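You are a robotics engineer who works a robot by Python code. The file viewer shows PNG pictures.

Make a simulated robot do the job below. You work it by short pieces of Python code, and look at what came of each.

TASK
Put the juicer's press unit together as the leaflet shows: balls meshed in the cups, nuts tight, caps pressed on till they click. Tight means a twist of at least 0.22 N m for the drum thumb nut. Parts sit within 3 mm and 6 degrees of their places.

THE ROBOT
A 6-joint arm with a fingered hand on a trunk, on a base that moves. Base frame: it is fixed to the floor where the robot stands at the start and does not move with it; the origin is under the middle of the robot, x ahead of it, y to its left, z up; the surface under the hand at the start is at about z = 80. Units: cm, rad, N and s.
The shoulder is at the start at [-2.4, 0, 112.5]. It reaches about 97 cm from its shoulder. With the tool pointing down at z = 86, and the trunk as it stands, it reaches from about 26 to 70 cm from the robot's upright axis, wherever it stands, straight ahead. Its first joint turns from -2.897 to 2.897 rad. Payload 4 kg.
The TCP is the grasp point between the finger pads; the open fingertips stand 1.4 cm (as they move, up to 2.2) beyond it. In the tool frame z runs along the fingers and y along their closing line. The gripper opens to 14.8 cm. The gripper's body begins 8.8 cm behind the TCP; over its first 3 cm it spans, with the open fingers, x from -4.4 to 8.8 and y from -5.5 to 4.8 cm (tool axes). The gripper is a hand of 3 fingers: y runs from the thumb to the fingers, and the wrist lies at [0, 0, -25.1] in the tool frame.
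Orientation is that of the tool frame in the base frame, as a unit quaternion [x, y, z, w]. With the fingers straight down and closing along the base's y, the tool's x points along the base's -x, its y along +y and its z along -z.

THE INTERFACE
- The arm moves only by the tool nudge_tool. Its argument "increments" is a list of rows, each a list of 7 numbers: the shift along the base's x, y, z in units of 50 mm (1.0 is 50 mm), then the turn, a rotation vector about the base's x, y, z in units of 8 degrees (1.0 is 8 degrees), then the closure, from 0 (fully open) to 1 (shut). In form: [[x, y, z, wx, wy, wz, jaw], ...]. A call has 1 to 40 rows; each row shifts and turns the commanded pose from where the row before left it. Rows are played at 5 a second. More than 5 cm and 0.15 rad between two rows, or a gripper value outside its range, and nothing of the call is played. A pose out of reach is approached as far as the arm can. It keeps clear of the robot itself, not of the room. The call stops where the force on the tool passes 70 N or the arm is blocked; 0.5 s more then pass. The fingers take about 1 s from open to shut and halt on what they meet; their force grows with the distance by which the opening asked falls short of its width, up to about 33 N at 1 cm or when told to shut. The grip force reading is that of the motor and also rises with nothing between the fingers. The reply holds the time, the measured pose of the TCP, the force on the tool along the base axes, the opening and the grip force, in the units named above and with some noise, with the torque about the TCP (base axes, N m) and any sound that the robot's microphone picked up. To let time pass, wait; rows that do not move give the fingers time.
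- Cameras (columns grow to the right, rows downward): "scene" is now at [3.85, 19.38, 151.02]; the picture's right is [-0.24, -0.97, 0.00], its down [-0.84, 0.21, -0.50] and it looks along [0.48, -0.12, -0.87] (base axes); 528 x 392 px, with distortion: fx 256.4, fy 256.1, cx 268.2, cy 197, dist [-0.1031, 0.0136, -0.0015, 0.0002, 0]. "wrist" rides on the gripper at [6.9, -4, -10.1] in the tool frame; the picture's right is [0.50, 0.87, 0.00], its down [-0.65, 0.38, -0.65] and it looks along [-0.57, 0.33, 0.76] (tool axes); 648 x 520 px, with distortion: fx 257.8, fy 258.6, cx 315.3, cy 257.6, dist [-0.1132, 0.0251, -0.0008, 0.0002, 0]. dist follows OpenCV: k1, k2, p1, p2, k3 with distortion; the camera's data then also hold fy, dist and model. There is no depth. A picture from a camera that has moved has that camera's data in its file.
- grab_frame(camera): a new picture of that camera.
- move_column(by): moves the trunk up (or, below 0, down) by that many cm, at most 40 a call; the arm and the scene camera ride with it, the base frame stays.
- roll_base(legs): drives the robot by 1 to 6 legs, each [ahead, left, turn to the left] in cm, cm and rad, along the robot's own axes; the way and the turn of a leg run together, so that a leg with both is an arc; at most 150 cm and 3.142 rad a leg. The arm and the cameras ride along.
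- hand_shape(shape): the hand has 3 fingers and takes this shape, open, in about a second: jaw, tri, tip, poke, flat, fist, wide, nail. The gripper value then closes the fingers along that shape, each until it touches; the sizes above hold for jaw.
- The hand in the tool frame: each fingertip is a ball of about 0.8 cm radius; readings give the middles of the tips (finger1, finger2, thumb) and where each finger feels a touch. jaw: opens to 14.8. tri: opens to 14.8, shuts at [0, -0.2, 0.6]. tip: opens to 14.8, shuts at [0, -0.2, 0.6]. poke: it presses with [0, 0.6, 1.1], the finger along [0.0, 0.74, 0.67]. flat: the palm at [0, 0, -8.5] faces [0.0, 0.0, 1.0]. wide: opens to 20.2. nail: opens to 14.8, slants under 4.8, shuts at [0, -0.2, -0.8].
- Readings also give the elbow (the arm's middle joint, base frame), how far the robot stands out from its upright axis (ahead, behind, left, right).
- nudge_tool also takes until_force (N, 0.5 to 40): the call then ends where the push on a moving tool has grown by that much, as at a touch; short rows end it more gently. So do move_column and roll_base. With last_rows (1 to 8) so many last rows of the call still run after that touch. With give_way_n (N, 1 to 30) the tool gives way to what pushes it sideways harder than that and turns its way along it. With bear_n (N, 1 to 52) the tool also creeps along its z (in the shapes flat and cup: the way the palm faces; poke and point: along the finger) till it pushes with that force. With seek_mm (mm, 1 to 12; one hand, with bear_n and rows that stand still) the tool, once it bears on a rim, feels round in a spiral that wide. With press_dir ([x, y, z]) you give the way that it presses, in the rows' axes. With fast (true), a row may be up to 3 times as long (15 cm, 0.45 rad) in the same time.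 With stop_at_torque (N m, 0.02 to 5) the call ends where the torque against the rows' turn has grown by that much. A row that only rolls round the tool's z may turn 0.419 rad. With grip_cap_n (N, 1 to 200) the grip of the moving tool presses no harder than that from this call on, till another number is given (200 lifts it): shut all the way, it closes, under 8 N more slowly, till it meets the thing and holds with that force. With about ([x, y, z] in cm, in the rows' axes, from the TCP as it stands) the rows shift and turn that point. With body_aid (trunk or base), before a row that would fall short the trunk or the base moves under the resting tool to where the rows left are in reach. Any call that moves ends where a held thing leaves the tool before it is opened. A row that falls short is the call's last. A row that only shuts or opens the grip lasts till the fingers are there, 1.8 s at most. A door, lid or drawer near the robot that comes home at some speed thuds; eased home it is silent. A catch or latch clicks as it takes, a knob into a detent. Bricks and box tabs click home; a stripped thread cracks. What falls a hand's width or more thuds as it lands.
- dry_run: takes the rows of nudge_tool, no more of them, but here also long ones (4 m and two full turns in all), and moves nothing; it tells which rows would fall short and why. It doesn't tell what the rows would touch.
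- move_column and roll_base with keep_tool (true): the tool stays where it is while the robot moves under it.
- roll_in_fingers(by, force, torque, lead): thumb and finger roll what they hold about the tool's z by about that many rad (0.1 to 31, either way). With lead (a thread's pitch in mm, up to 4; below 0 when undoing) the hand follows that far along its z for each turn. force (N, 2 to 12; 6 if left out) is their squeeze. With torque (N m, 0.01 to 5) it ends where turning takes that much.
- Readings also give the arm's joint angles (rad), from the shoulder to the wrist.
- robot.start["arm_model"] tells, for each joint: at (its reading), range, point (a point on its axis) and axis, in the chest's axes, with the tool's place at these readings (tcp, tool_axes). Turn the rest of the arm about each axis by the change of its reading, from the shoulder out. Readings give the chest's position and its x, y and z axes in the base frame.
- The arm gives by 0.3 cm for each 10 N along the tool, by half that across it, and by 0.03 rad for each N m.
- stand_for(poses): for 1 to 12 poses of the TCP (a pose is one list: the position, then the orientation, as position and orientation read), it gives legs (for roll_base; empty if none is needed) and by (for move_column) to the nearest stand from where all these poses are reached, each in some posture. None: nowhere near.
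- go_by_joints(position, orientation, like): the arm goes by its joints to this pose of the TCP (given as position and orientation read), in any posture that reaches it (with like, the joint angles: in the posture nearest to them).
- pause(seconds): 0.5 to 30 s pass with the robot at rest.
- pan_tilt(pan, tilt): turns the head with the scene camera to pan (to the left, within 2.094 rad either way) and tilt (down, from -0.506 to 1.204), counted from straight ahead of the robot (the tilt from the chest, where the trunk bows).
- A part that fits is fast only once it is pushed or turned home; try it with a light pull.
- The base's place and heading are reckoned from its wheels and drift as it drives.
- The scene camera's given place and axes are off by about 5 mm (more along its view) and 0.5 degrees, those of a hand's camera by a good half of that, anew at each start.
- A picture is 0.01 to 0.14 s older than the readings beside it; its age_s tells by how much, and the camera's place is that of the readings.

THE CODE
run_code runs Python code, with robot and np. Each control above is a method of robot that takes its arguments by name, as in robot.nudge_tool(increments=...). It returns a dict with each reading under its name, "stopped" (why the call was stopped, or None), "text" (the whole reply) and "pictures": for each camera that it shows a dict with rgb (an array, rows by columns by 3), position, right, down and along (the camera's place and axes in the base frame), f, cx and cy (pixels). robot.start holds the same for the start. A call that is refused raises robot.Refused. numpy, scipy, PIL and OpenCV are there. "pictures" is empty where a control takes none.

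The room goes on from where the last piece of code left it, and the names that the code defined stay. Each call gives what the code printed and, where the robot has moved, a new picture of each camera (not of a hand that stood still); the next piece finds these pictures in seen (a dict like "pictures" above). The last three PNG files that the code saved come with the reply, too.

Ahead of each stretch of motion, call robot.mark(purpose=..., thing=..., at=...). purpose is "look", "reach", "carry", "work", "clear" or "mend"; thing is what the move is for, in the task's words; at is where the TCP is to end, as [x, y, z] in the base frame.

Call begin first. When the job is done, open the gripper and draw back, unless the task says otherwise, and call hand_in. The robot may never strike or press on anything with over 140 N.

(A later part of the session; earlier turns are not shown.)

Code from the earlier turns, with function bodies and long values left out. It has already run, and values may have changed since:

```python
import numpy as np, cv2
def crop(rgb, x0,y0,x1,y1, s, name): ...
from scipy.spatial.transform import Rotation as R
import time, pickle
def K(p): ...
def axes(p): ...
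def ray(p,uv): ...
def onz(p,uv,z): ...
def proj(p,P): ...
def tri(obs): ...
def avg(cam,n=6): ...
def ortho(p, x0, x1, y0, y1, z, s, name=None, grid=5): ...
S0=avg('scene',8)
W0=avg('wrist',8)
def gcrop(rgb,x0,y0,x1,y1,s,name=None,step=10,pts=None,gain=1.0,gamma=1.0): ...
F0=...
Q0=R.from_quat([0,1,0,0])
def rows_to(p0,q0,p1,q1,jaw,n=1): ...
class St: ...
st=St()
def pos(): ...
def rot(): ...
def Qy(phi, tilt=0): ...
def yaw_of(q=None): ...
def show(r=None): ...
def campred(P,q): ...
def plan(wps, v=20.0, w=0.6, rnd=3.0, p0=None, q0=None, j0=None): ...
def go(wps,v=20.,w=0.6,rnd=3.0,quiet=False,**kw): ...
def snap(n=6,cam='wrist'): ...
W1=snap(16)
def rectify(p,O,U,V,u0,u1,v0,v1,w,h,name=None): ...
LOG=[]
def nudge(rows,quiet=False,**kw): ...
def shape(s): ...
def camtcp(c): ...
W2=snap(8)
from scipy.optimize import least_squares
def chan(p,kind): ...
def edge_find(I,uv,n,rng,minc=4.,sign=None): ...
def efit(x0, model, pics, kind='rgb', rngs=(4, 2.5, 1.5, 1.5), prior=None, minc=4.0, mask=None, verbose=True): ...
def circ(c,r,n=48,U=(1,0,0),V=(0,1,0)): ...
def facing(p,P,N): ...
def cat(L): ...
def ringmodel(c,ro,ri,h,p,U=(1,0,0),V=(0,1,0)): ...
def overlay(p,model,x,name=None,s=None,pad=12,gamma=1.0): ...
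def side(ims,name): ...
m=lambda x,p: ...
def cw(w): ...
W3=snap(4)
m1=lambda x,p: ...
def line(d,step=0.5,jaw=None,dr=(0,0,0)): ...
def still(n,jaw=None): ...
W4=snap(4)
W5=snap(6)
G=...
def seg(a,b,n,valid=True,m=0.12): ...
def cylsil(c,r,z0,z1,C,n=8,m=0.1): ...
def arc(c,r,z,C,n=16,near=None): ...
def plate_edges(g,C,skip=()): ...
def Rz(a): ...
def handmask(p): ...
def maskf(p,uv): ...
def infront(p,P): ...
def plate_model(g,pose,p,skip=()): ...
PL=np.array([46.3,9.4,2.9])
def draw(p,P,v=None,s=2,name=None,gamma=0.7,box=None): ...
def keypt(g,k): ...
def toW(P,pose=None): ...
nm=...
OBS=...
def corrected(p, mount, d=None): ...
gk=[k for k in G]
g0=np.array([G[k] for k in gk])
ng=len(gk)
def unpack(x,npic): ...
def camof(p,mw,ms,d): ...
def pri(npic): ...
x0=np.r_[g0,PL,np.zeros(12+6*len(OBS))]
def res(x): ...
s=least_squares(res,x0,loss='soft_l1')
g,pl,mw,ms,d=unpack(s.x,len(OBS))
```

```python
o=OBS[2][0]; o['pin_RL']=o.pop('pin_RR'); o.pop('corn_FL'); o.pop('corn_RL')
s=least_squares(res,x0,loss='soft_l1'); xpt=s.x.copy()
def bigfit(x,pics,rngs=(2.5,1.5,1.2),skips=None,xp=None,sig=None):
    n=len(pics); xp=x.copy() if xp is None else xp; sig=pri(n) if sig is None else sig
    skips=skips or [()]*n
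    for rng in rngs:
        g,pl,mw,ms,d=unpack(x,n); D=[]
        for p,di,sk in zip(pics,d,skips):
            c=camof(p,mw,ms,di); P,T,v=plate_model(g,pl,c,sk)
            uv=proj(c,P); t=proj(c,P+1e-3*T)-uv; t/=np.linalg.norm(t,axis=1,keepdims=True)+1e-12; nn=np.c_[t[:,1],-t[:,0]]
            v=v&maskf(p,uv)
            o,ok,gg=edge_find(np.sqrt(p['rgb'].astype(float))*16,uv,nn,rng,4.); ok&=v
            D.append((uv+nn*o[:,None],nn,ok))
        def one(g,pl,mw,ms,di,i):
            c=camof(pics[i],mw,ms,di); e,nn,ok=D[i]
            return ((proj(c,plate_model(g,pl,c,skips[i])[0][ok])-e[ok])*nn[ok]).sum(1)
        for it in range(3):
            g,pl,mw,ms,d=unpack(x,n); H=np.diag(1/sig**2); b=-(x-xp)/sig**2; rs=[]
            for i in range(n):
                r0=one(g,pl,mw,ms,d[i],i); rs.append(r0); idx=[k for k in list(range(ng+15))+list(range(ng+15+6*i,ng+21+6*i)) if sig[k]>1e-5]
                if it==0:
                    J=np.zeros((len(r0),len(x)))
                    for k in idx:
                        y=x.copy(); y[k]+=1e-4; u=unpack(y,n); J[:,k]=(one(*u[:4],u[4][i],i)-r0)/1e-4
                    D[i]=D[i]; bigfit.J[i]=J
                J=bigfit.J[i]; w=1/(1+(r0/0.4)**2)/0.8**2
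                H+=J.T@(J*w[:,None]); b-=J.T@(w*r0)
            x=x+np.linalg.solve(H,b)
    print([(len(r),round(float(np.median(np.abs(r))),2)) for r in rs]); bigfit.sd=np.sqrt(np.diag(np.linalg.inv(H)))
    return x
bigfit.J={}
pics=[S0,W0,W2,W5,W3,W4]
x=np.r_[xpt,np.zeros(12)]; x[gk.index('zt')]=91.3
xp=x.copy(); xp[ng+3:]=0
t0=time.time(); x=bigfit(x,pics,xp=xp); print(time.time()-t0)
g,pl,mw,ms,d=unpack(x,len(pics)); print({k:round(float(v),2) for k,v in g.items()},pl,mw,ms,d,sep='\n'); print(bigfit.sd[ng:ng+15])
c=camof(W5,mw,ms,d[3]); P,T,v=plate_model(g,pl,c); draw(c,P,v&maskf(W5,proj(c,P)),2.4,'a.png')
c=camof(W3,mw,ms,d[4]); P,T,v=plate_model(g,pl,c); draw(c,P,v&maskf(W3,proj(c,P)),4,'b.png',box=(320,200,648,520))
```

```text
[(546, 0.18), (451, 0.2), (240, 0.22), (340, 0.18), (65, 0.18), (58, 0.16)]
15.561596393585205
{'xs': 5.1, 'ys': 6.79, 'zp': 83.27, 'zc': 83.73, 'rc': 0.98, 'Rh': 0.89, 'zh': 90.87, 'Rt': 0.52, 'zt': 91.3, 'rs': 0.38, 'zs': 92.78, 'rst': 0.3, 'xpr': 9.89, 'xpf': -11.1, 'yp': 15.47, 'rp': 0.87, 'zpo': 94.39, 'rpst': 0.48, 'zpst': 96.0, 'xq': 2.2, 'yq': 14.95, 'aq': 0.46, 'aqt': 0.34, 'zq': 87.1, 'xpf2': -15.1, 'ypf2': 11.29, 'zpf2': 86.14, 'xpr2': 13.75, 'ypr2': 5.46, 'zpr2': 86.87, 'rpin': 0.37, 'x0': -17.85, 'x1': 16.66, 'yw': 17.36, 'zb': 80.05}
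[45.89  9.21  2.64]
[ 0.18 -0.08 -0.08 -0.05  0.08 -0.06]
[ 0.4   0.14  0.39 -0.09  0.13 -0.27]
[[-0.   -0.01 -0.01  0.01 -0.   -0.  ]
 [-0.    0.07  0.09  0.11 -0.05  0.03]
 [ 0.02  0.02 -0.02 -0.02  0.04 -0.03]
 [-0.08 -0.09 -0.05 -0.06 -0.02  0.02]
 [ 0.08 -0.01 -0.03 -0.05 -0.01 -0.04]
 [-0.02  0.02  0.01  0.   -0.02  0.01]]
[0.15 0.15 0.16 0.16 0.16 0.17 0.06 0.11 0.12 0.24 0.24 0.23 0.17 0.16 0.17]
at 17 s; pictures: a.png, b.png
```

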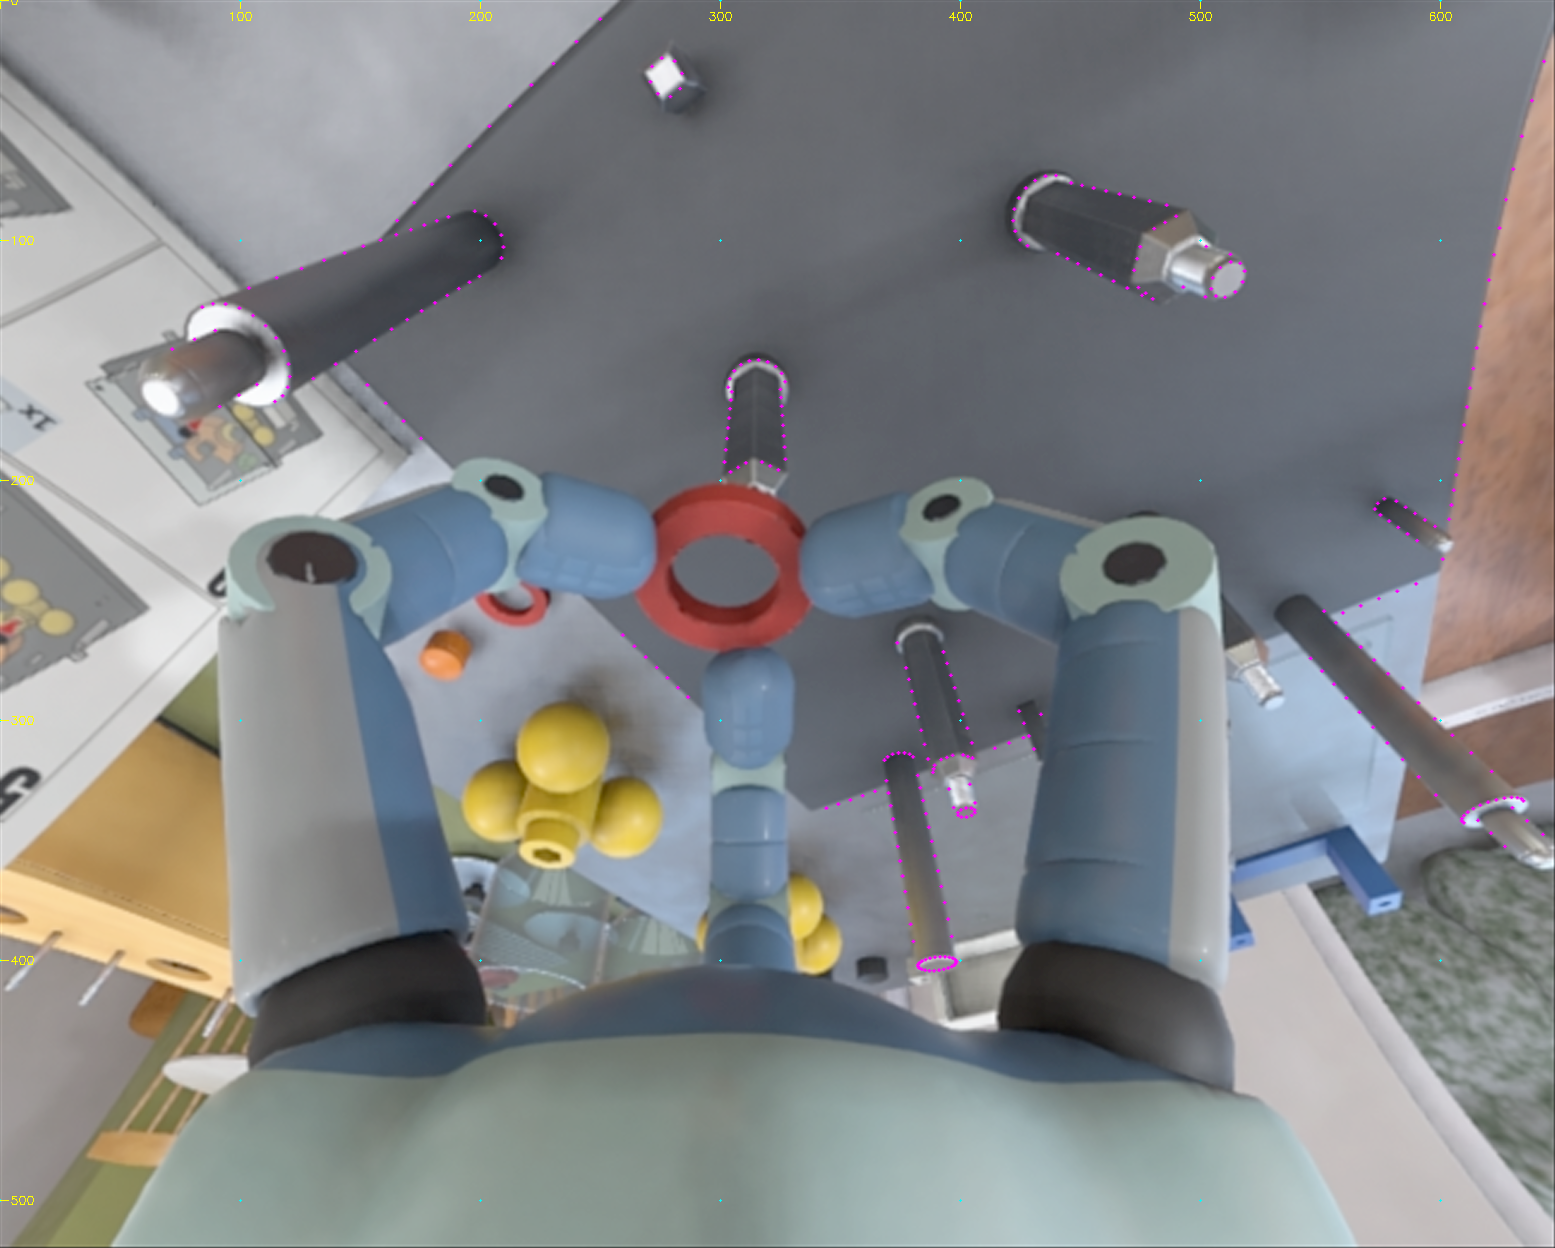

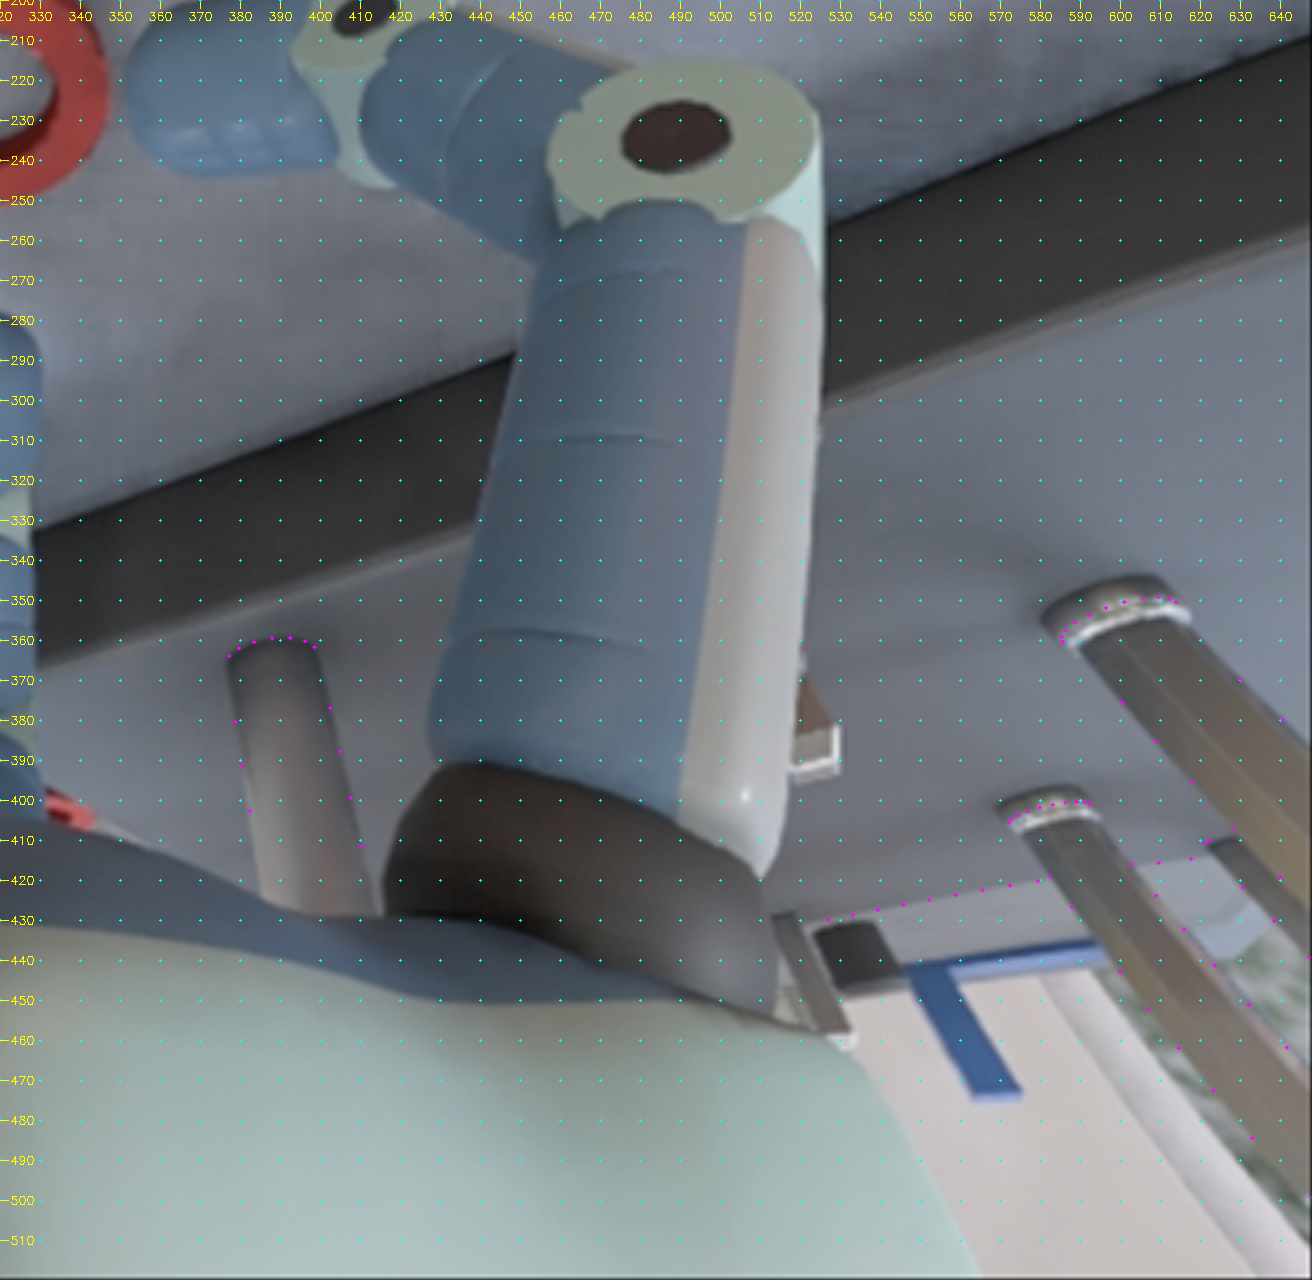

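```python
W0.update(tcp=np.array(robot.start['position'],float),q=Q0,tips=np.array(robot.start['fingertips'])); W0.pop('mask',None)
CA=np.mean([p['q'].inv().apply(axes(p)) for p in (W0,W1,W2,W3,W4,W5)],0); u_,_,v_=np.linalg.svd(CA); CA=u_@v_
CP=np.mean([p['q'].inv().apply(p['position']-p['tcp']) for p in (W0,W1,W2,W3,W4,W5)],0); print(CP,CA)
def fromtcp(p):
    c=dict(p); c['position']=p['tcp']+p['q'].apply(CP); c['right'],c['down'],c['along']=p['q'].apply(CA); return c
for p in (W0,W1,W2,W3,W4,W5): print(p['q'].inv().apply(p['position']-p['tcp']), np.degrees(R.from_matrix(axes(p).T@axes(fromtcp(p))).as_rotvec()))
pics=[S0]+[fromtcp(p) for p in (W0,W2,W5,W3,W4)]
x[ng+15:]=0
x=bigfit(x,pics,rngs=(3,2,1.5,1.2),xp=xp)
g,pl,mw,ms,d=unpack(x,len(pics)); print({k:round(float(v),2) for k,v in g.items()},pl,mw,ms,d,sep='\n')
XB=x.copy(); G=dict(g); PL=pl.copy(); MW=mw.copy(); MS=ms.copy()
c5=camof(pics[3],mw,ms,d[3])
def tiltUV(a,b): M=R.from_rotvec(np.radians([a,b,0])).as_matrix(); return M[:,0],M[:,1]
mr=lambda x,p: ringmodel(x[:3],1.89,1.12,0.53,p,*tiltUV(x[3],x[4]))
def notblue(p,uv):
    a=p['rgb'].astype(float); m=cv2.dilate(((a[...,2]-a[...,0])>22).astype(np.uint8),np.ones((7,7),np.uint8))
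    return m[np.clip(uv[:,1].round(),0,519).astype(int),np.clip(uv[:,0].round(),0,647).astype(int)]==0
c0=onz(c5,(301.5,237),W5['tcp'][2]-0.1); c0[2]-=0.26
xr=efit(np.r_[c0,0,0],mr,[c5],'rgb',rngs=(4,2.5,1.5),mask=notblue); overlay(c5,mr,xr,'a.png')
print('ring in tool',W5['q'].inv().apply(xr[:3]-W5['tcp']),'shaft',toW(keypt(G,'stud_RR')))
```

```text
[ 6.74 -4.06 -9.99] [[ 0.5   0.87 -0.  ]
 [-0.66  0.38 -0.65]
 [-0.57  0.33  0.76]]
[ 6.75 -4.15 -9.84] [-0.04  0.06 -0.03]
[ 6.78 -3.94 -9.94] [-0.07 -0.01 -0.07]
[ 6.71 -4.1  -9.96] [-0.03 -0.03  0.03]
[ 6.85 -4.02 -9.99] [ 0.15 -0.    0.03]
[  6.71  -4.07 -10.07] [-0.01  0.03 -0.02]
[  6.63  -4.06 -10.14] [-0.01  0.06  0.02]
[(548, 0.19), (418, 0.22), (241, 0.22), (342, 0.16), (63, 0.18), (58, 0.17)]
{'xs': 5.1, 'ys': 6.8, 'zp': 83.2, 'zc': 83.84, 'rc': 1.01, 'Rh': 0.89, 'zh': 90.82, 'Rt': 0.52, 'zt': 91.3, 'rs': 0.39, 'zs': 92.74, 'rst': 0.31, 'xpr': 9.91, 'xpf': -11.11, 'yp': 15.49, 'rp': 0.87, 'zpo': 94.34, 'rpst': 0.49, 'zpst': 96.0, 'xq': 2.2, 'yq': 15.0, 'aq': 0.46, 'aqt': 0.33, 'zq': 87.13, 'xpf2': -15.12, 'ypf2': 11.32, 'zpf2': 86.14, 'xpr2': 13.78, 'ypr2': 5.45, 'zpr2': 86.87, 'rpin': 0.37, 'x0': -17.88, 'x1': 16.7, 'yw': 17.39, 'zb': 80.05}
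[45.98  9.23  2.7 ]
[ 0.05 -0.05 -0.05 -0.08  0.04 -0.01]
[ 0.4   0.12  0.35 -0.09  0.15 -0.23]
[[-0.   -0.01 -0.01  0.01 -0.   -0.  ]
 [-0.02  0.03  0.01  0.04  0.    0.01]
 [ 0.06 -0.01 -0.05 -0.05 -0.01 -0.02]
 [-0.03 -0.02  0.06 -0.03 -0.    0.02]
 [-0.01 -0.03 -0.04  0.02  0.01  0.  ]
 [ 0.01  0.03  0.02  0.02 -0.02 -0.01]]
fit [51.891, 2.344, 94.032, -0.5, 0.232] n 64 med|r| 0.23 inl 0.94
ring in tool [ 0.01 -0.86  0.35] shaft [51.4   2.68 92.74]
at 17 s; pictures: a.png
```

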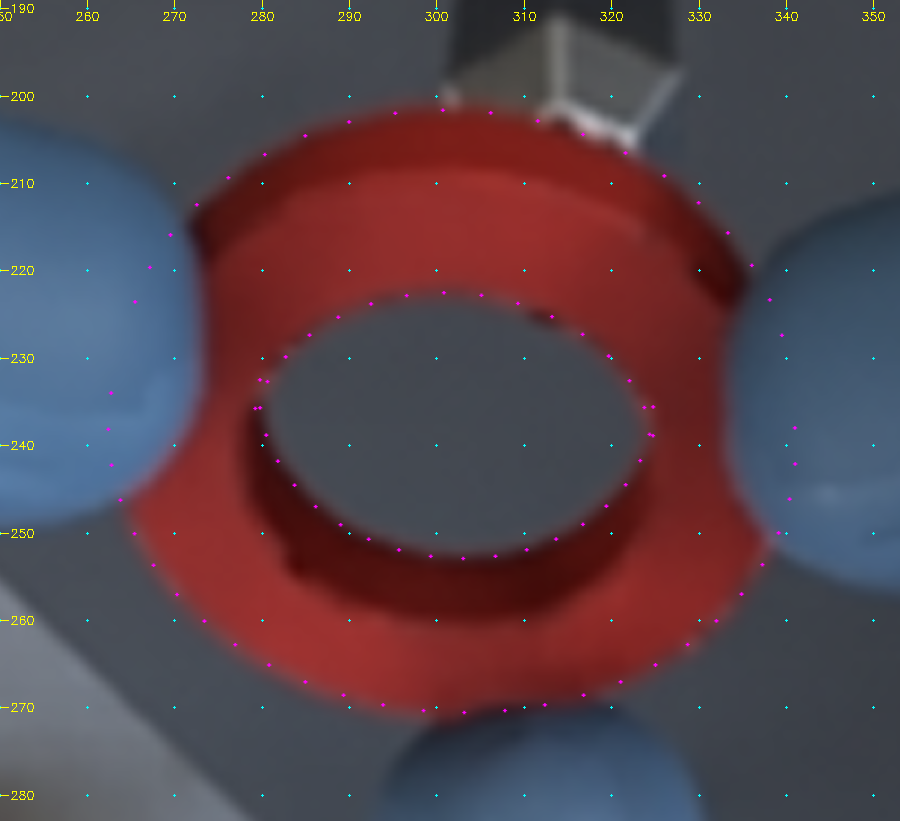

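```python
PICS=[]
def look(n=5):
    p=corrected(fromtcp(snap(n)),MW); PICS.append(p); return p
def rigidfit(p,P,T,v,c0,sig,rngs=(3,2,1.2),I=None,verbose=True,minc=4.):
    # 6-dof shift/turn (cm, deg about c0) of a fixed edge set
    I=np.sqrt(p['rgb'].astype(float))*16 if I is None else I
    x=np.zeros(6); P=P[v]; T=T[v]; sig=np.array(sig,float)
    f=lambda x:(R.from_rotvec(np.radians(x[3:])).apply(P-c0)+c0+x[:3])
    for rng in rngs:
        Q=f(x); uv=proj(p,Q); t=proj(p,Q+1e-3*T)-uv; t/=np.linalg.norm(t,axis=1,keepdims=True)+1e-12; nn=np.c_[t[:,1],-t[:,0]]
        o,ok,gg=edge_find(I,uv,nn,rng,minc); e=uv+nn*o[:,None]
        rf=lambda x:((proj(p,f(x))-e)*nn).sum(1)[ok]
        for it in range(6):
            r0=rf(x); J=np.array([(rf(x+1e-4*np.eye(6)[k])-r0)/1e-4 for k in range(6)]).T
            w=1/(1+(r0/max(0.4,rng/3/(1+it/2)))**2)/0.8**2; H=J.T@(J*w[:,None])+np.diag(1/sig**2)
            x=x+np.linalg.solve(H,-J.T@(w*r0)-x/sig**2)
    r0=rf(x)
    if verbose: print('rigid',x.round(2),'sd',np.sqrt(np.diag(np.linalg.inv(H))).round(2),'n',len(r0),'med %.2f inl %.2f'%(np.median(np.abs(r0)),np.mean(np.abs(r0)<0.6)))
    return x
def locate(p,sig=(.3,.3,.08,.1,.1,.2),skip=(),rngs=(3,2,1.2),pose=None,extra=None):
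    # returns map: plate coords -> base coords, as seen from this picture
    pose=PL if pose is None else pose
    P,T,v=plate_model(G,pose,p,skip); v=v&maskf(p,proj(p,P))
    if extra is not None: v=v&extra(p,P)
    c0=p.get('tcp',np.array([pose[0],pose[1],88.]))
    x=rigidfit(p,P,T,v,c0,sig,rngs)
    locate.P=R.from_rotvec(np.radians(x[3:])).apply(P-c0)+c0+x[:3]; locate.v=v; locate.th=pose[2]+x[5]
    return lambda Q: R.from_rotvec(np.radians(x[3:])).apply(toW(Q,pose)-c0)+c0+x[:3]
def shaft(n,z): return np.array(keypt(G,'stud_'+n)[:2]+[z])
p0=pos(); tgt=p0+[-0.49,0.34,0]
rows=line([-0.49,0.34,-0.4],0.4)+line([0,0,85.4-(p0[2]-0.4)],0.5)
nudge(rows,until_force=2.5)
w=look(); f=locate(w)
c0=w['tcp']+w['q'].apply([0.01,-0.86,0.35]); xr=efit(np.r_[c0,0,0],mr,[w],'rgb',rngs=(4,2.5,1.5),mask=notblue,prior=[1,1,.05,2,2]); print(f(shaft('RR',83.5)))
draw(w,locate.P,locate.v,6,'a.png',box=(220,160,420,330))
```

```text
t 19.6 p [51.07, 3.47, 91.88] phi 59.8 zaxis [ 0.09 -0.33] F [0.5, 0.4, 0.1] T [0.02, 0.02, 0.0] w 3.86 gf 5.5 stopped: stopped in row 9: the force on the tool changed by as much as was asked; the commanded pose now lies on the row's line, as far along as the tool got
   | touch: [[1.34, 0.46, -0.32], [-1.43, 0.43, -0.2], [-0.25, -2.52, -0.22]]
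   | joints allow a turn about the tool's z of: [4.887, -0.873]
   | stopped in row 9: the force on the tool changed by as much as was asked; the commanded pose now lies on the row's line, as far along as the tool got
rigid [-0.14 -0.03  0.01 -0.01  0.01 -0.04] sd [0.01 0.   0.01 0.03 0.04 0.02] n 305 med 0.19 inl 0.86
fit [51.577, 2.738, 91.38, -0.912, 2.68] n 60 med|r| 0.28 inl 0.72
[51.26  2.65 83.51]
at 20 s; pictures: scene, wrist, a.png
```

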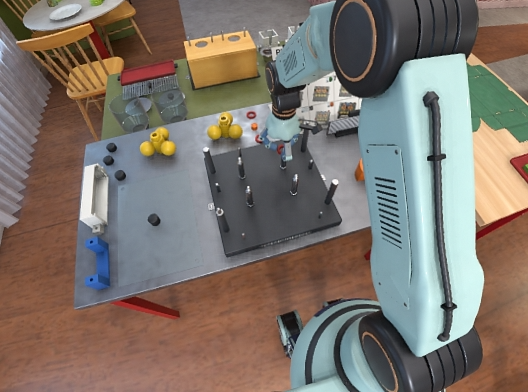

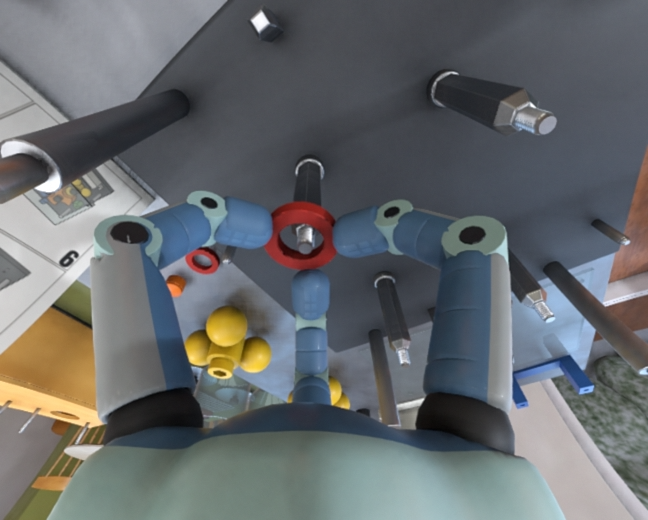

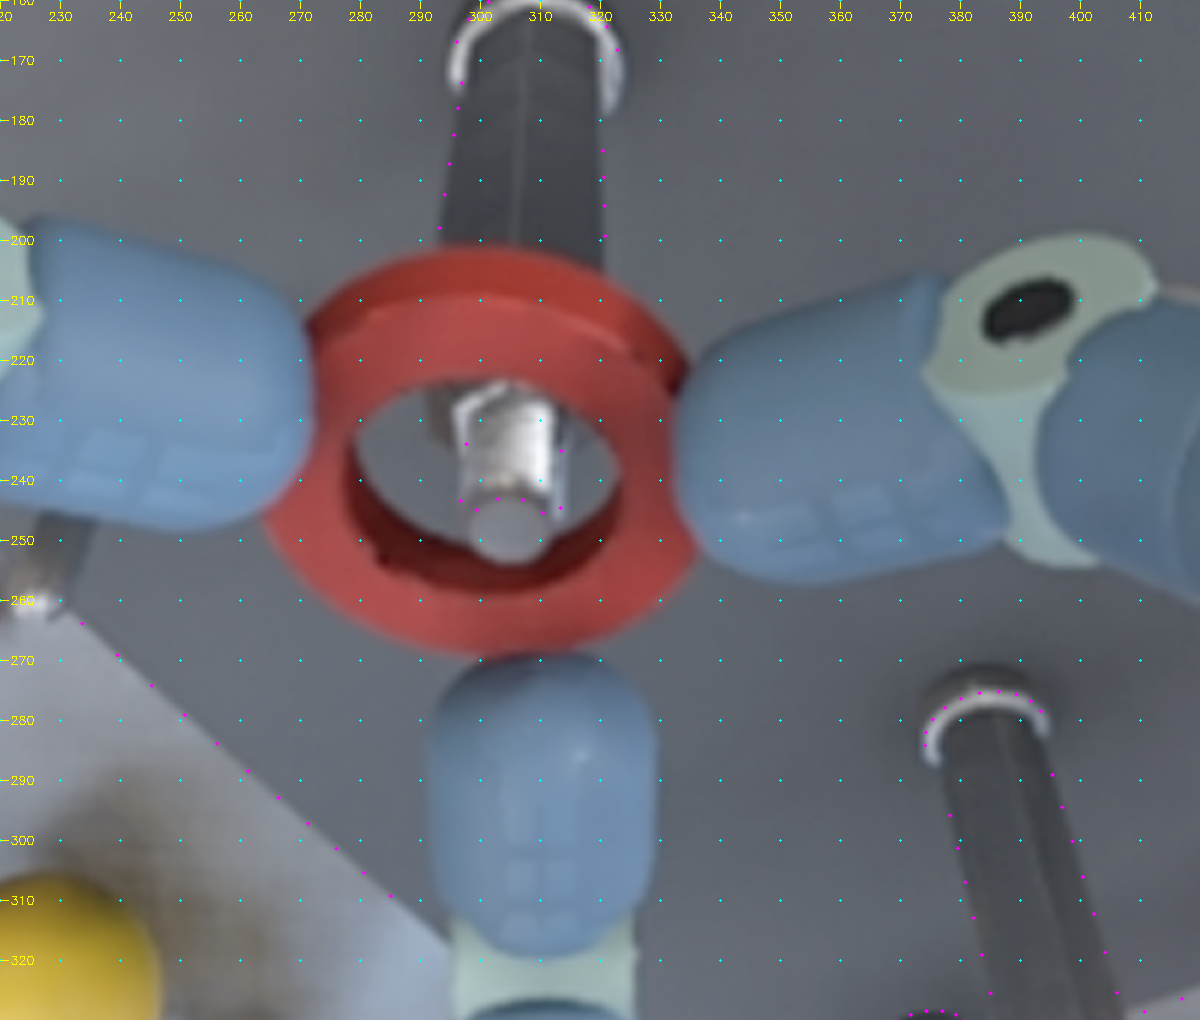

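```python
for L in LOG:
    r=L['r']; c=L['cam']
    if c:
        q=R.from_quat(r['orientation']); print(r['time_s'],r['position'],'cmd',(L['rows'][:,:3].sum(0)*5).round(2),'cam-tcp',(c['position']-q.apply(CP)-r['position']).round(2),r['joint angles'])
mr2=lambda x,p: ringmodel(x[:3],x[5],x[6],x[7],p,*tiltUV(x[3],x[4]))
for c in (c5,w,corrected(fromtcp(W4),MW)):
    c0=c['tcp']+c['q'].apply([0.01,-0.86,0.35]); xr=efit(np.r_[c0,0,0,1.89,1.12,.53],mr2,[c],'red',rngs=(4,2.5,1.5,1.5),mask=notblue,prior=[1,1,.02,9,9,1,1,1]); print(c['q'].inv().apply(xr[:3]-c['tcp']))
    if c is w: overlay(c,mr2,xr,'a.png')
```

```text
fit [51.877, 2.323, 94.035, 1.276, -0.244, 1.848, 1.1, 0.606] n 64 med|r| 0.08 inl 0.97
[ 0.03 -0.87  0.35]
fit [51.493, 2.622, 91.535, -0.455, 2.618, 1.841, 1.094, 0.584] n 60 med|r| 0.14 inl 0.93
[ 0.05 -0.94  0.35]
fit [56.368, -18.497, 80.055, 0.119, -0.046, 1.851, 1.104, 0.597] n 66 med|r| 0.11 inl 0.92
[ 0.   -0.8   0.35]
at 20 s; pictures: a.png
```

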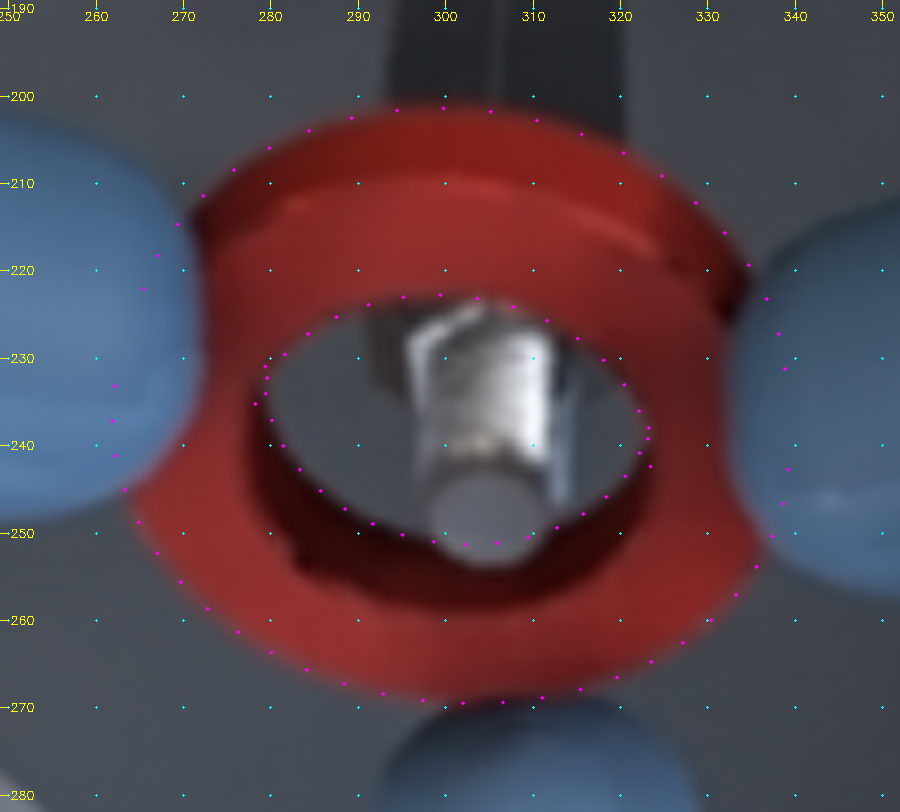

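```python
def ringfit(c,guess=(0.02,-0.87,0.35),v=False):
    mr=lambda x,p: ringmodel(x[:3],1.85,1.1,0.6,p,*tiltUV(x[3],x[4]))
    c0=c['tcp']+c['q'].apply(guess); xr=efit(np.r_[c0,0,0],mr,[c],'red',rngs=(6,3,1.5,1.5),mask=notblue,prior=[1,1,.2,9,9])
    if v: overlay(c,mr,xr,'b.png')
    print('  ring in tool',c['q'].inv().apply(xr[:3]-c['tcp'])); return xr
nudge(line([-0.25,0.03,0],0.4)+still(1)+line([0,0,85.3-pos()[2]],0.5),until_force=3)
w=look(); f=locate(w); xr=ringfit(w); print('shaft-ring',f(shaft('RR',83.5))-xr[:3])
draw(w,locate.P,locate.v,6,'a.png',box=(220,160,420,330))
```

```text
t 22.1 p [50.74, 3.53, 88.83] phi 59.8 zaxis [ 0.09 -0.33] F [0.6, -0.5, -0.3] T [0.01, -0.05, -0.03] w 3.81 gf 5.3 stopped: stopped in row 10: the force on the tool changed by as much as was asked; the commanded pose now lies on the row's line, as far along as the tool got
   | touch: [[1.45, 0.65, -0.22], [-1.34, 0.6, -0.17], [0.28, -2.51, -0.17]]
   | joints allow a turn about the tool's z of: [4.887, -0.873]
   | stopped in row 10: the force on the tool changed by as much as was asked; the commanded pose now lies on the row's line, as far along as the tool got
rigid [-0.18 -0.01 -0.07 -0.01  0.04 -0.02] sd [0.01 0.   0.01 0.03 0.04 0.02] n 266 med 0.21 inl 0.86
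fit [51.127, 2.709, 88.378, -0.863, 0.932] n 53 med|r| 0.18 inl 0.87
  ring in tool [ 0.07 -0.9   0.46]
shaft-ring [ 0.08 -0.05 -4.95]
at 22 s; pictures: scene, wrist, a.png
```

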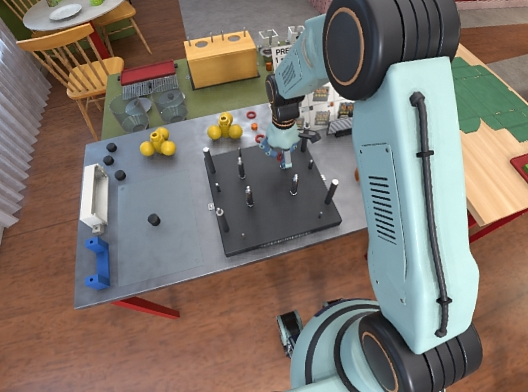

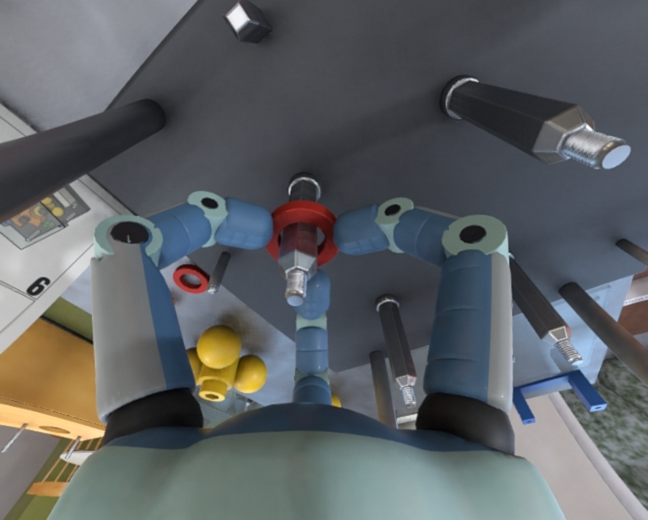

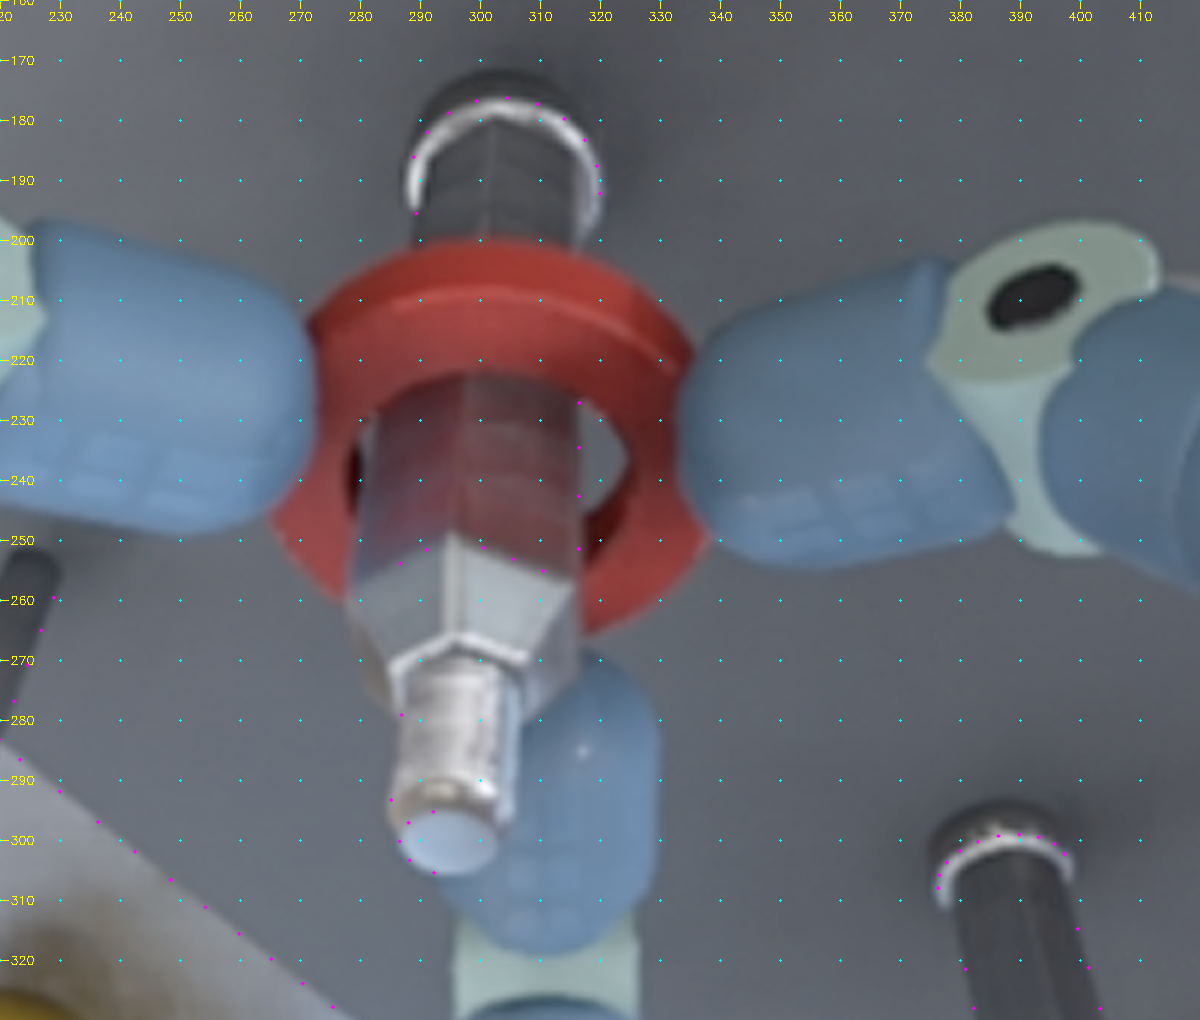

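```python
nudge(line([0.09,-0.05,-0.5],0.5)+line([0,0,84.5-pos()[2]+0.5],0.5),until_force=6)
w=look(); f=locate(w); xr=ringfit(w); print('shaft-ring',f(shaft('RR',83.2))-xr[:3])
draw(w,locate.P,locate.v,5,'a.png',box=(200,170,420,430))
```

```text
t 24.6 p [50.97, 3.49, 84.57] phi 59.8 zaxis [ 0.09 -0.33] F [-0.8, -2.3, 2.5] T [-0.02, 0.02, 0.0] w 3.83 gf 4.2 stopped: None
   | touch: [[1.59, 0.57, -0.22], -, [0.16, -2.47, -0.16]]
   | joints allow a turn about the tool's z of: [4.887, -0.873]
rigid [-0.04 -0.02 -0.01 -0.07  0.08 -0.02] sd [0.01 0.01 0.01 0.05 0.05 0.03] n 134 med 0.29 inl 0.79
fit [51.26, 2.522, 84.18, -6.764, 5.152] n 44 med|r| 0.14 inl 0.93
  ring in tool [ 0.23 -0.98  0.4 ]
shaft-ring [ 0.09  0.13 -0.99]
at 25 s; pictures: scene, wrist, a.png
```

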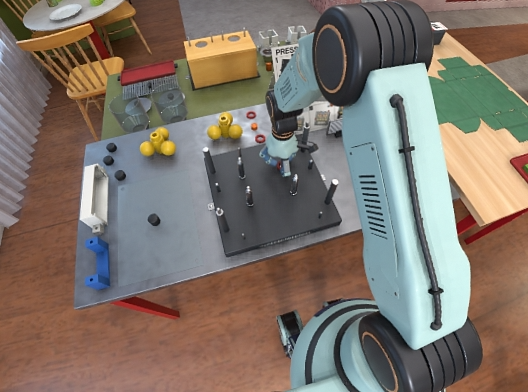

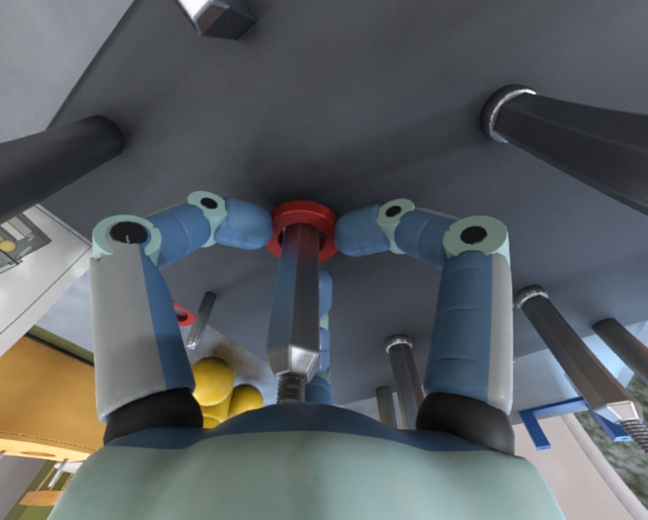

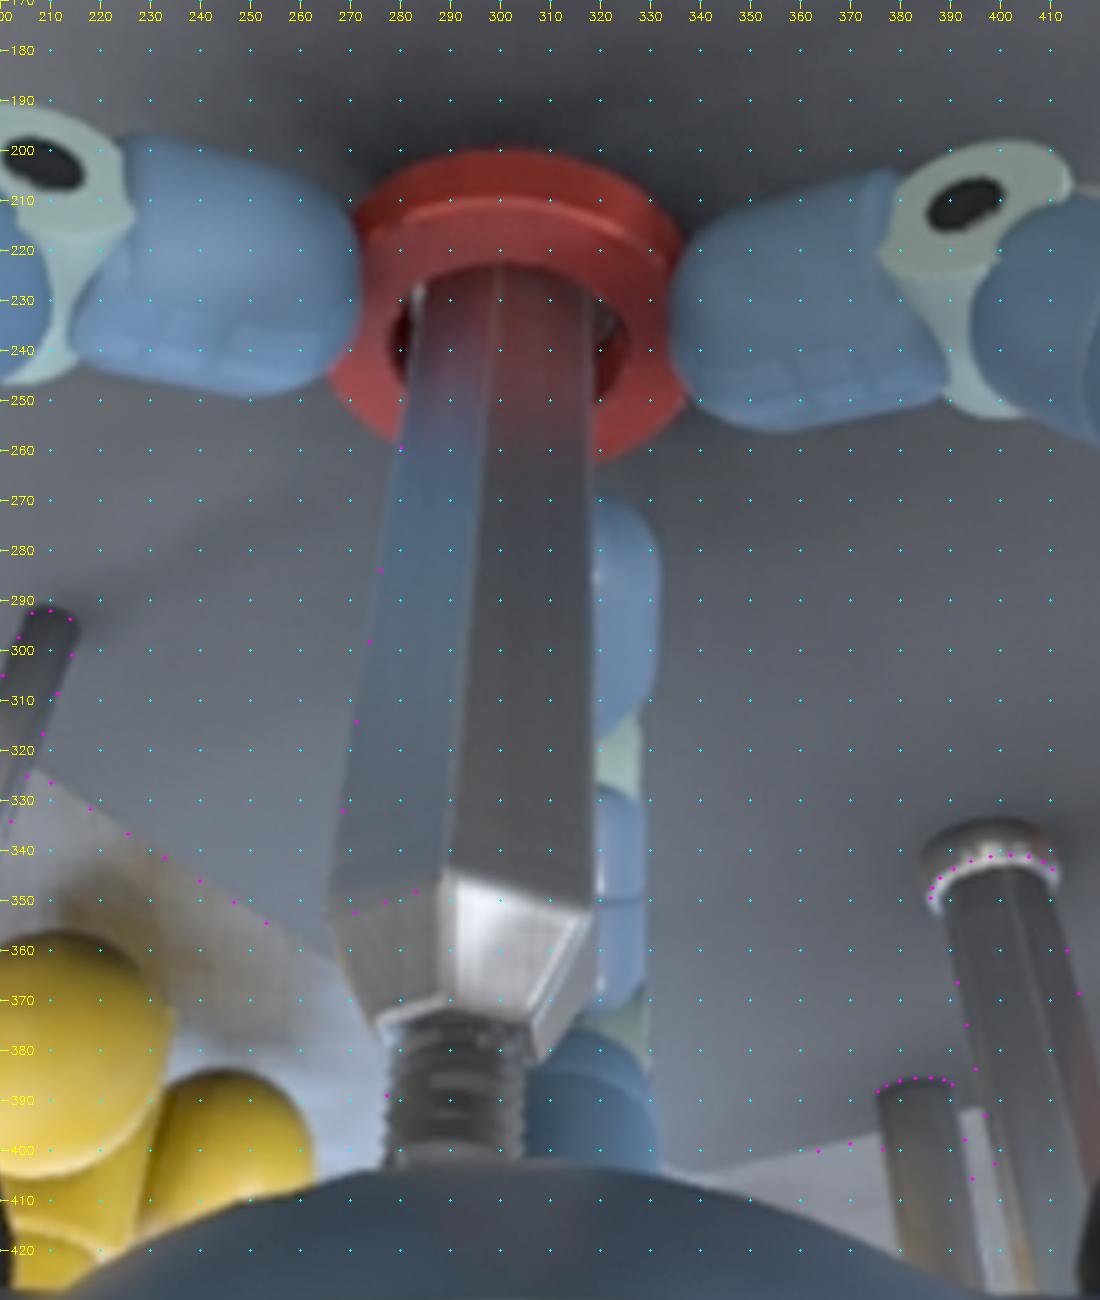

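```python
robot.mark(purpose='clear',thing='red ring 1',at=[51,3.5,97])
nudge(still(2,cw(5.6)),quiet=True)
go([(pos()+[0,0,12.5],None,cw(6.5))],v=18)
w=look(); f=locate(w)
mrf=lambda x,p: ringmodel(x[:3],1.85,1.1,0.6,p,*tiltUV(x[3],x[4]))
uv=proj(w,f(shaft('RR',83.5))); gcrop(w['rgb'],uv[0]-45,uv[1]-40,uv[0]+45,uv[1]+50,10,'a.png',pts=proj(w,circ(f(shaft('RR',G['zp']+0.6)),1.85)[0]),gamma=0.7)
```

```text
t 27.7 p [50.8, 3.5, 97.02] phi 59.8 zaxis [ 0.09 -0.33] F [-0.5, 0.4, -1.0] T [-0.05, -0.02, -0.01] w 6.7 gf 0.1 stopped: None
   | joints allow a turn about the tool's z of: [4.887, -0.873]
rigid [-0.15  0.07 -0.02 -0.06  0.11 -0.01] sd [0.01 0.01 0.01 0.04 0.04 0.02] n 363 med 0.19 inl 0.85
at 28 s; pictures: scene, wrist, a.png
```

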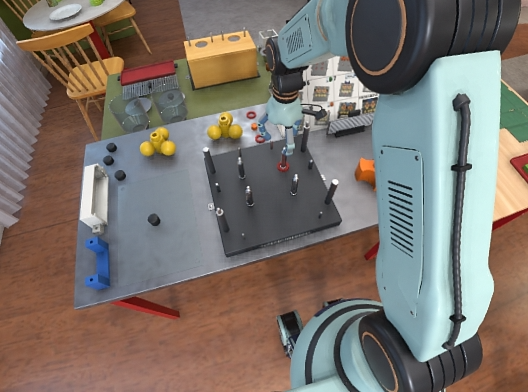

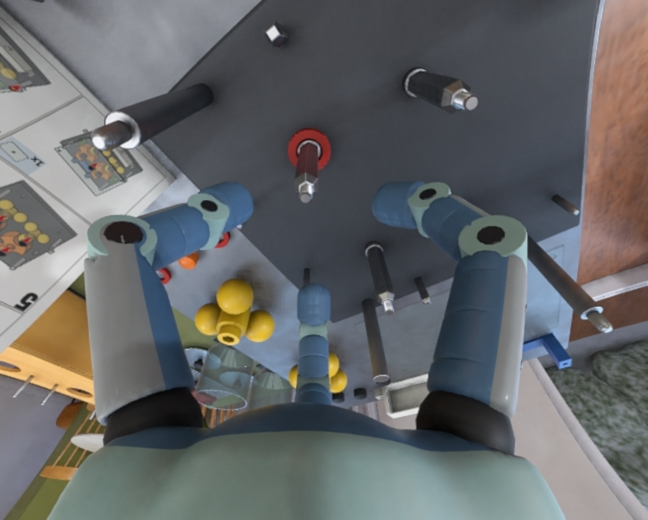

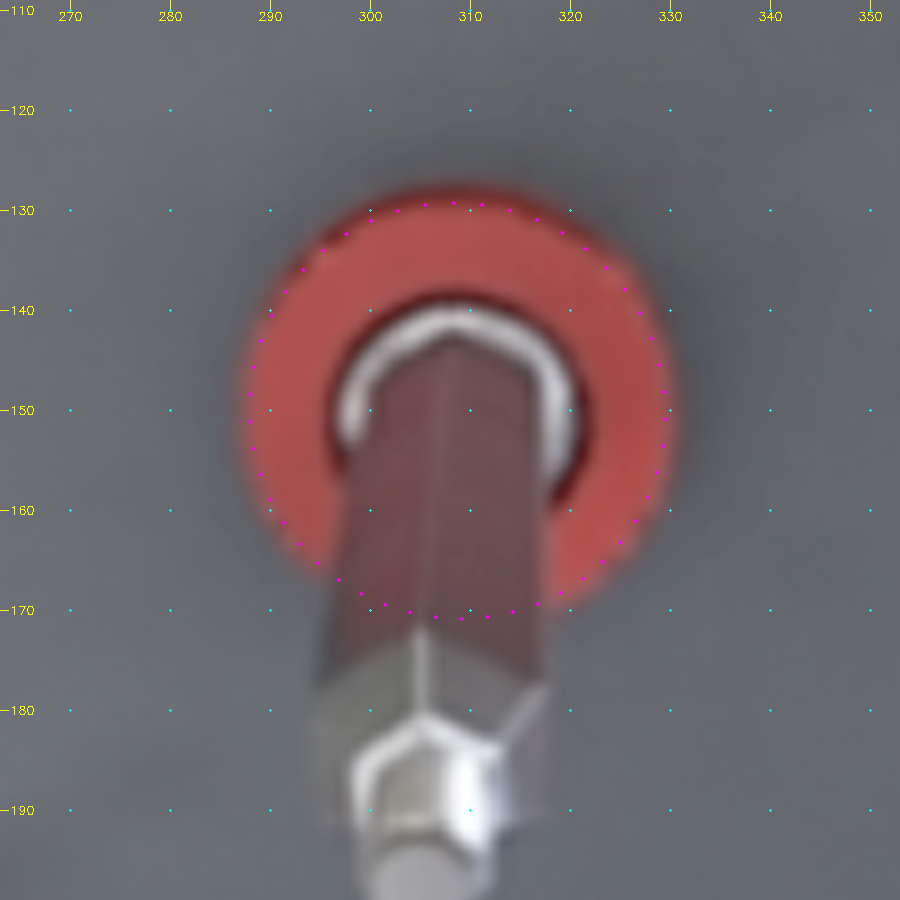

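```python
SC=corrected(S0,MS); W0c=corrected(fromtcp(W0),MW)
ZT=80.15
def ringat(p,xy,z=None,rngs=(3,2,1.5),**kw):
    z=ZT if z is None else z
    return efit(list(xy),lambda x,p: ringmodel([x[0],x[1],z],1.87,1.1,0.6,p),[p],'red',rngs=rngs,**kw)
for xy in ((56.1,-17.9),(55,-41),(68.3,6.6),(81.3,7.5)): ringat(SC,xy)
ringat(corrected(fromtcp(W2),MW),(56,-17.9)); ringat(corrected(fromtcp(W3),MW),(56,-17.9),rngs=(5,3,2))
def toolray(uv):
    c=corrected(fromtcp(W5),MW); return W5['q'].inv().apply(c['position']-W5['tcp']), W5['q'].inv().apply(ray(c,uv)[0])
for nm_,uv in (('knuckle shut',(130,232)),('distal shut',(210,203)),('knuckle outer',(93,235)),('knuckle open',(121,232)),('distal open',(137,172)),('base',(150,410))):
    o,d=toolray(uv); print(nm_,o+d*(0.9-o[0])/d[0])
for P in ([54.9,-41,80.0],[54.9,-41,88]):
    print(robot.dry_run(increments=rows_to(pos(),rot(),P,Qy(-20),0.6))['text'])
```

```text
fit [56.025, -17.923] n 84 med|r| 0.06 inl 0.99
fit [54.724, -40.632] n 82 med|r| 0.09 inl 0.96
fit [67.996, 6.579] n 84 med|r| 0.13 inl 0.93
fit [81.082, 7.266] n 72 med|r| 0.07 inl 1.00
fit [55.963, -18.005] n 84 med|r| 0.39 inl 0.67
fit [56.0, -18.092] n 84 med|r| 0.37 inl 0.79
knuckle shut [ 0.9  -6.58 -4.43]
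distal shut [ 0.9  -5.16 -1.59]
knuckle outer [ 0.9  -7.24 -5.01]
knuckle open [ 0.9  -6.76 -4.55]
distal open [ 0.9  -7.83 -1.67]
base [ 0.9  -4.21 -8.5 ]
every row is in reach
fingertips at the last pose, as now bent (base frame): [[54.3, -36.8, 79.7], [58.9, -42.4, 79.7], [51.9, -43.6, 79.7]]
every row is in reach
fingertips at the last pose, as now bent (base frame): [[54.3, -36.8, 87.7], [58.9, -42.4, 87.7], [51.9, -43.6, 87.7]]
at 28 s; pictures: scene, wrist
```

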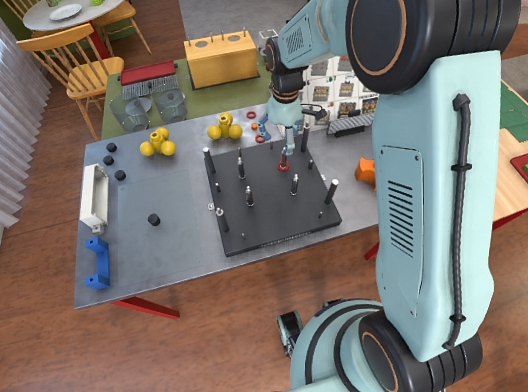

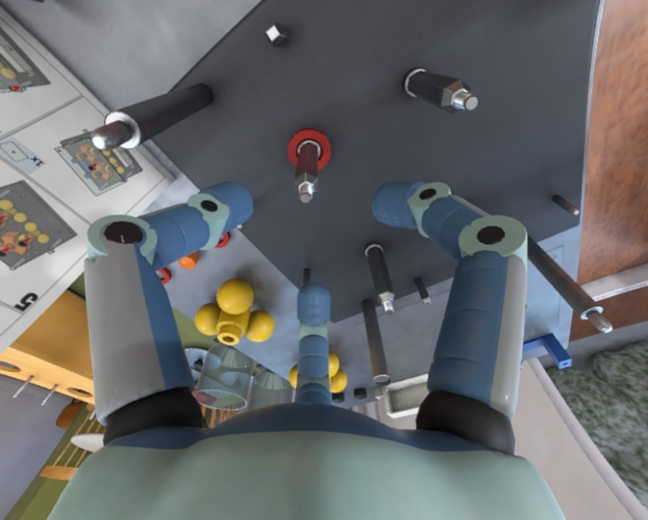

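```python
ZT=80.0
def ringat(p,xy,z=None,rngs=(3,2,1.5),**kw):
    z=ZT if z is None else z
    return efit(list(xy),lambda x,p: ringmodel([x[0],x[1],z],1.85,1.1,0.6,p),[p],'red',rngs=rngs,**kw)
q=Qy(-20); c=np.array([54.85,-40.8,0])-q.apply([0,-0.45,0])
robot.mark(purpose='reach',thing='red ring 2',at=[c[0],c[1],80.4])
go([([50,-4,99.5],Qy(50)),([53.5,-33,95],Qy(-15),cw(5.2)),([c[0],c[1],89],q),([c[0],c[1],83],q,cw(5.0))],v=22,w=0.7)
w=look(); xy=ringat(w,(54.85,-40.8),rngs=(8,4,2,1.5),mask=notblue); print(st.r['fingertips'], w['q'].inv().apply([xy[0],xy[1],80]-w['tcp']))
```

```text
t 31.4 p [55.02, -40.72, 83.05] phi -19.8 zaxis [ 0.1  -0.05] F [-0.6, 0.4, 0.1] T [-0.01, 0.01, 0.02] w 5.37 gf 0.0 stopped: None
   | joints allow a turn about the tool's z of: [4.363, -1.571]
fit [54.35, -40.958] n 83 med|r| 0.25 inl 0.92
[[2.99, 1.68, -0.61], [-3.04, 1.75, -0.54], [0.02, -3.5, -0.48]] [ 0.26 -0.67  3.05]
at 31 s; pictures: scene, wrist
```

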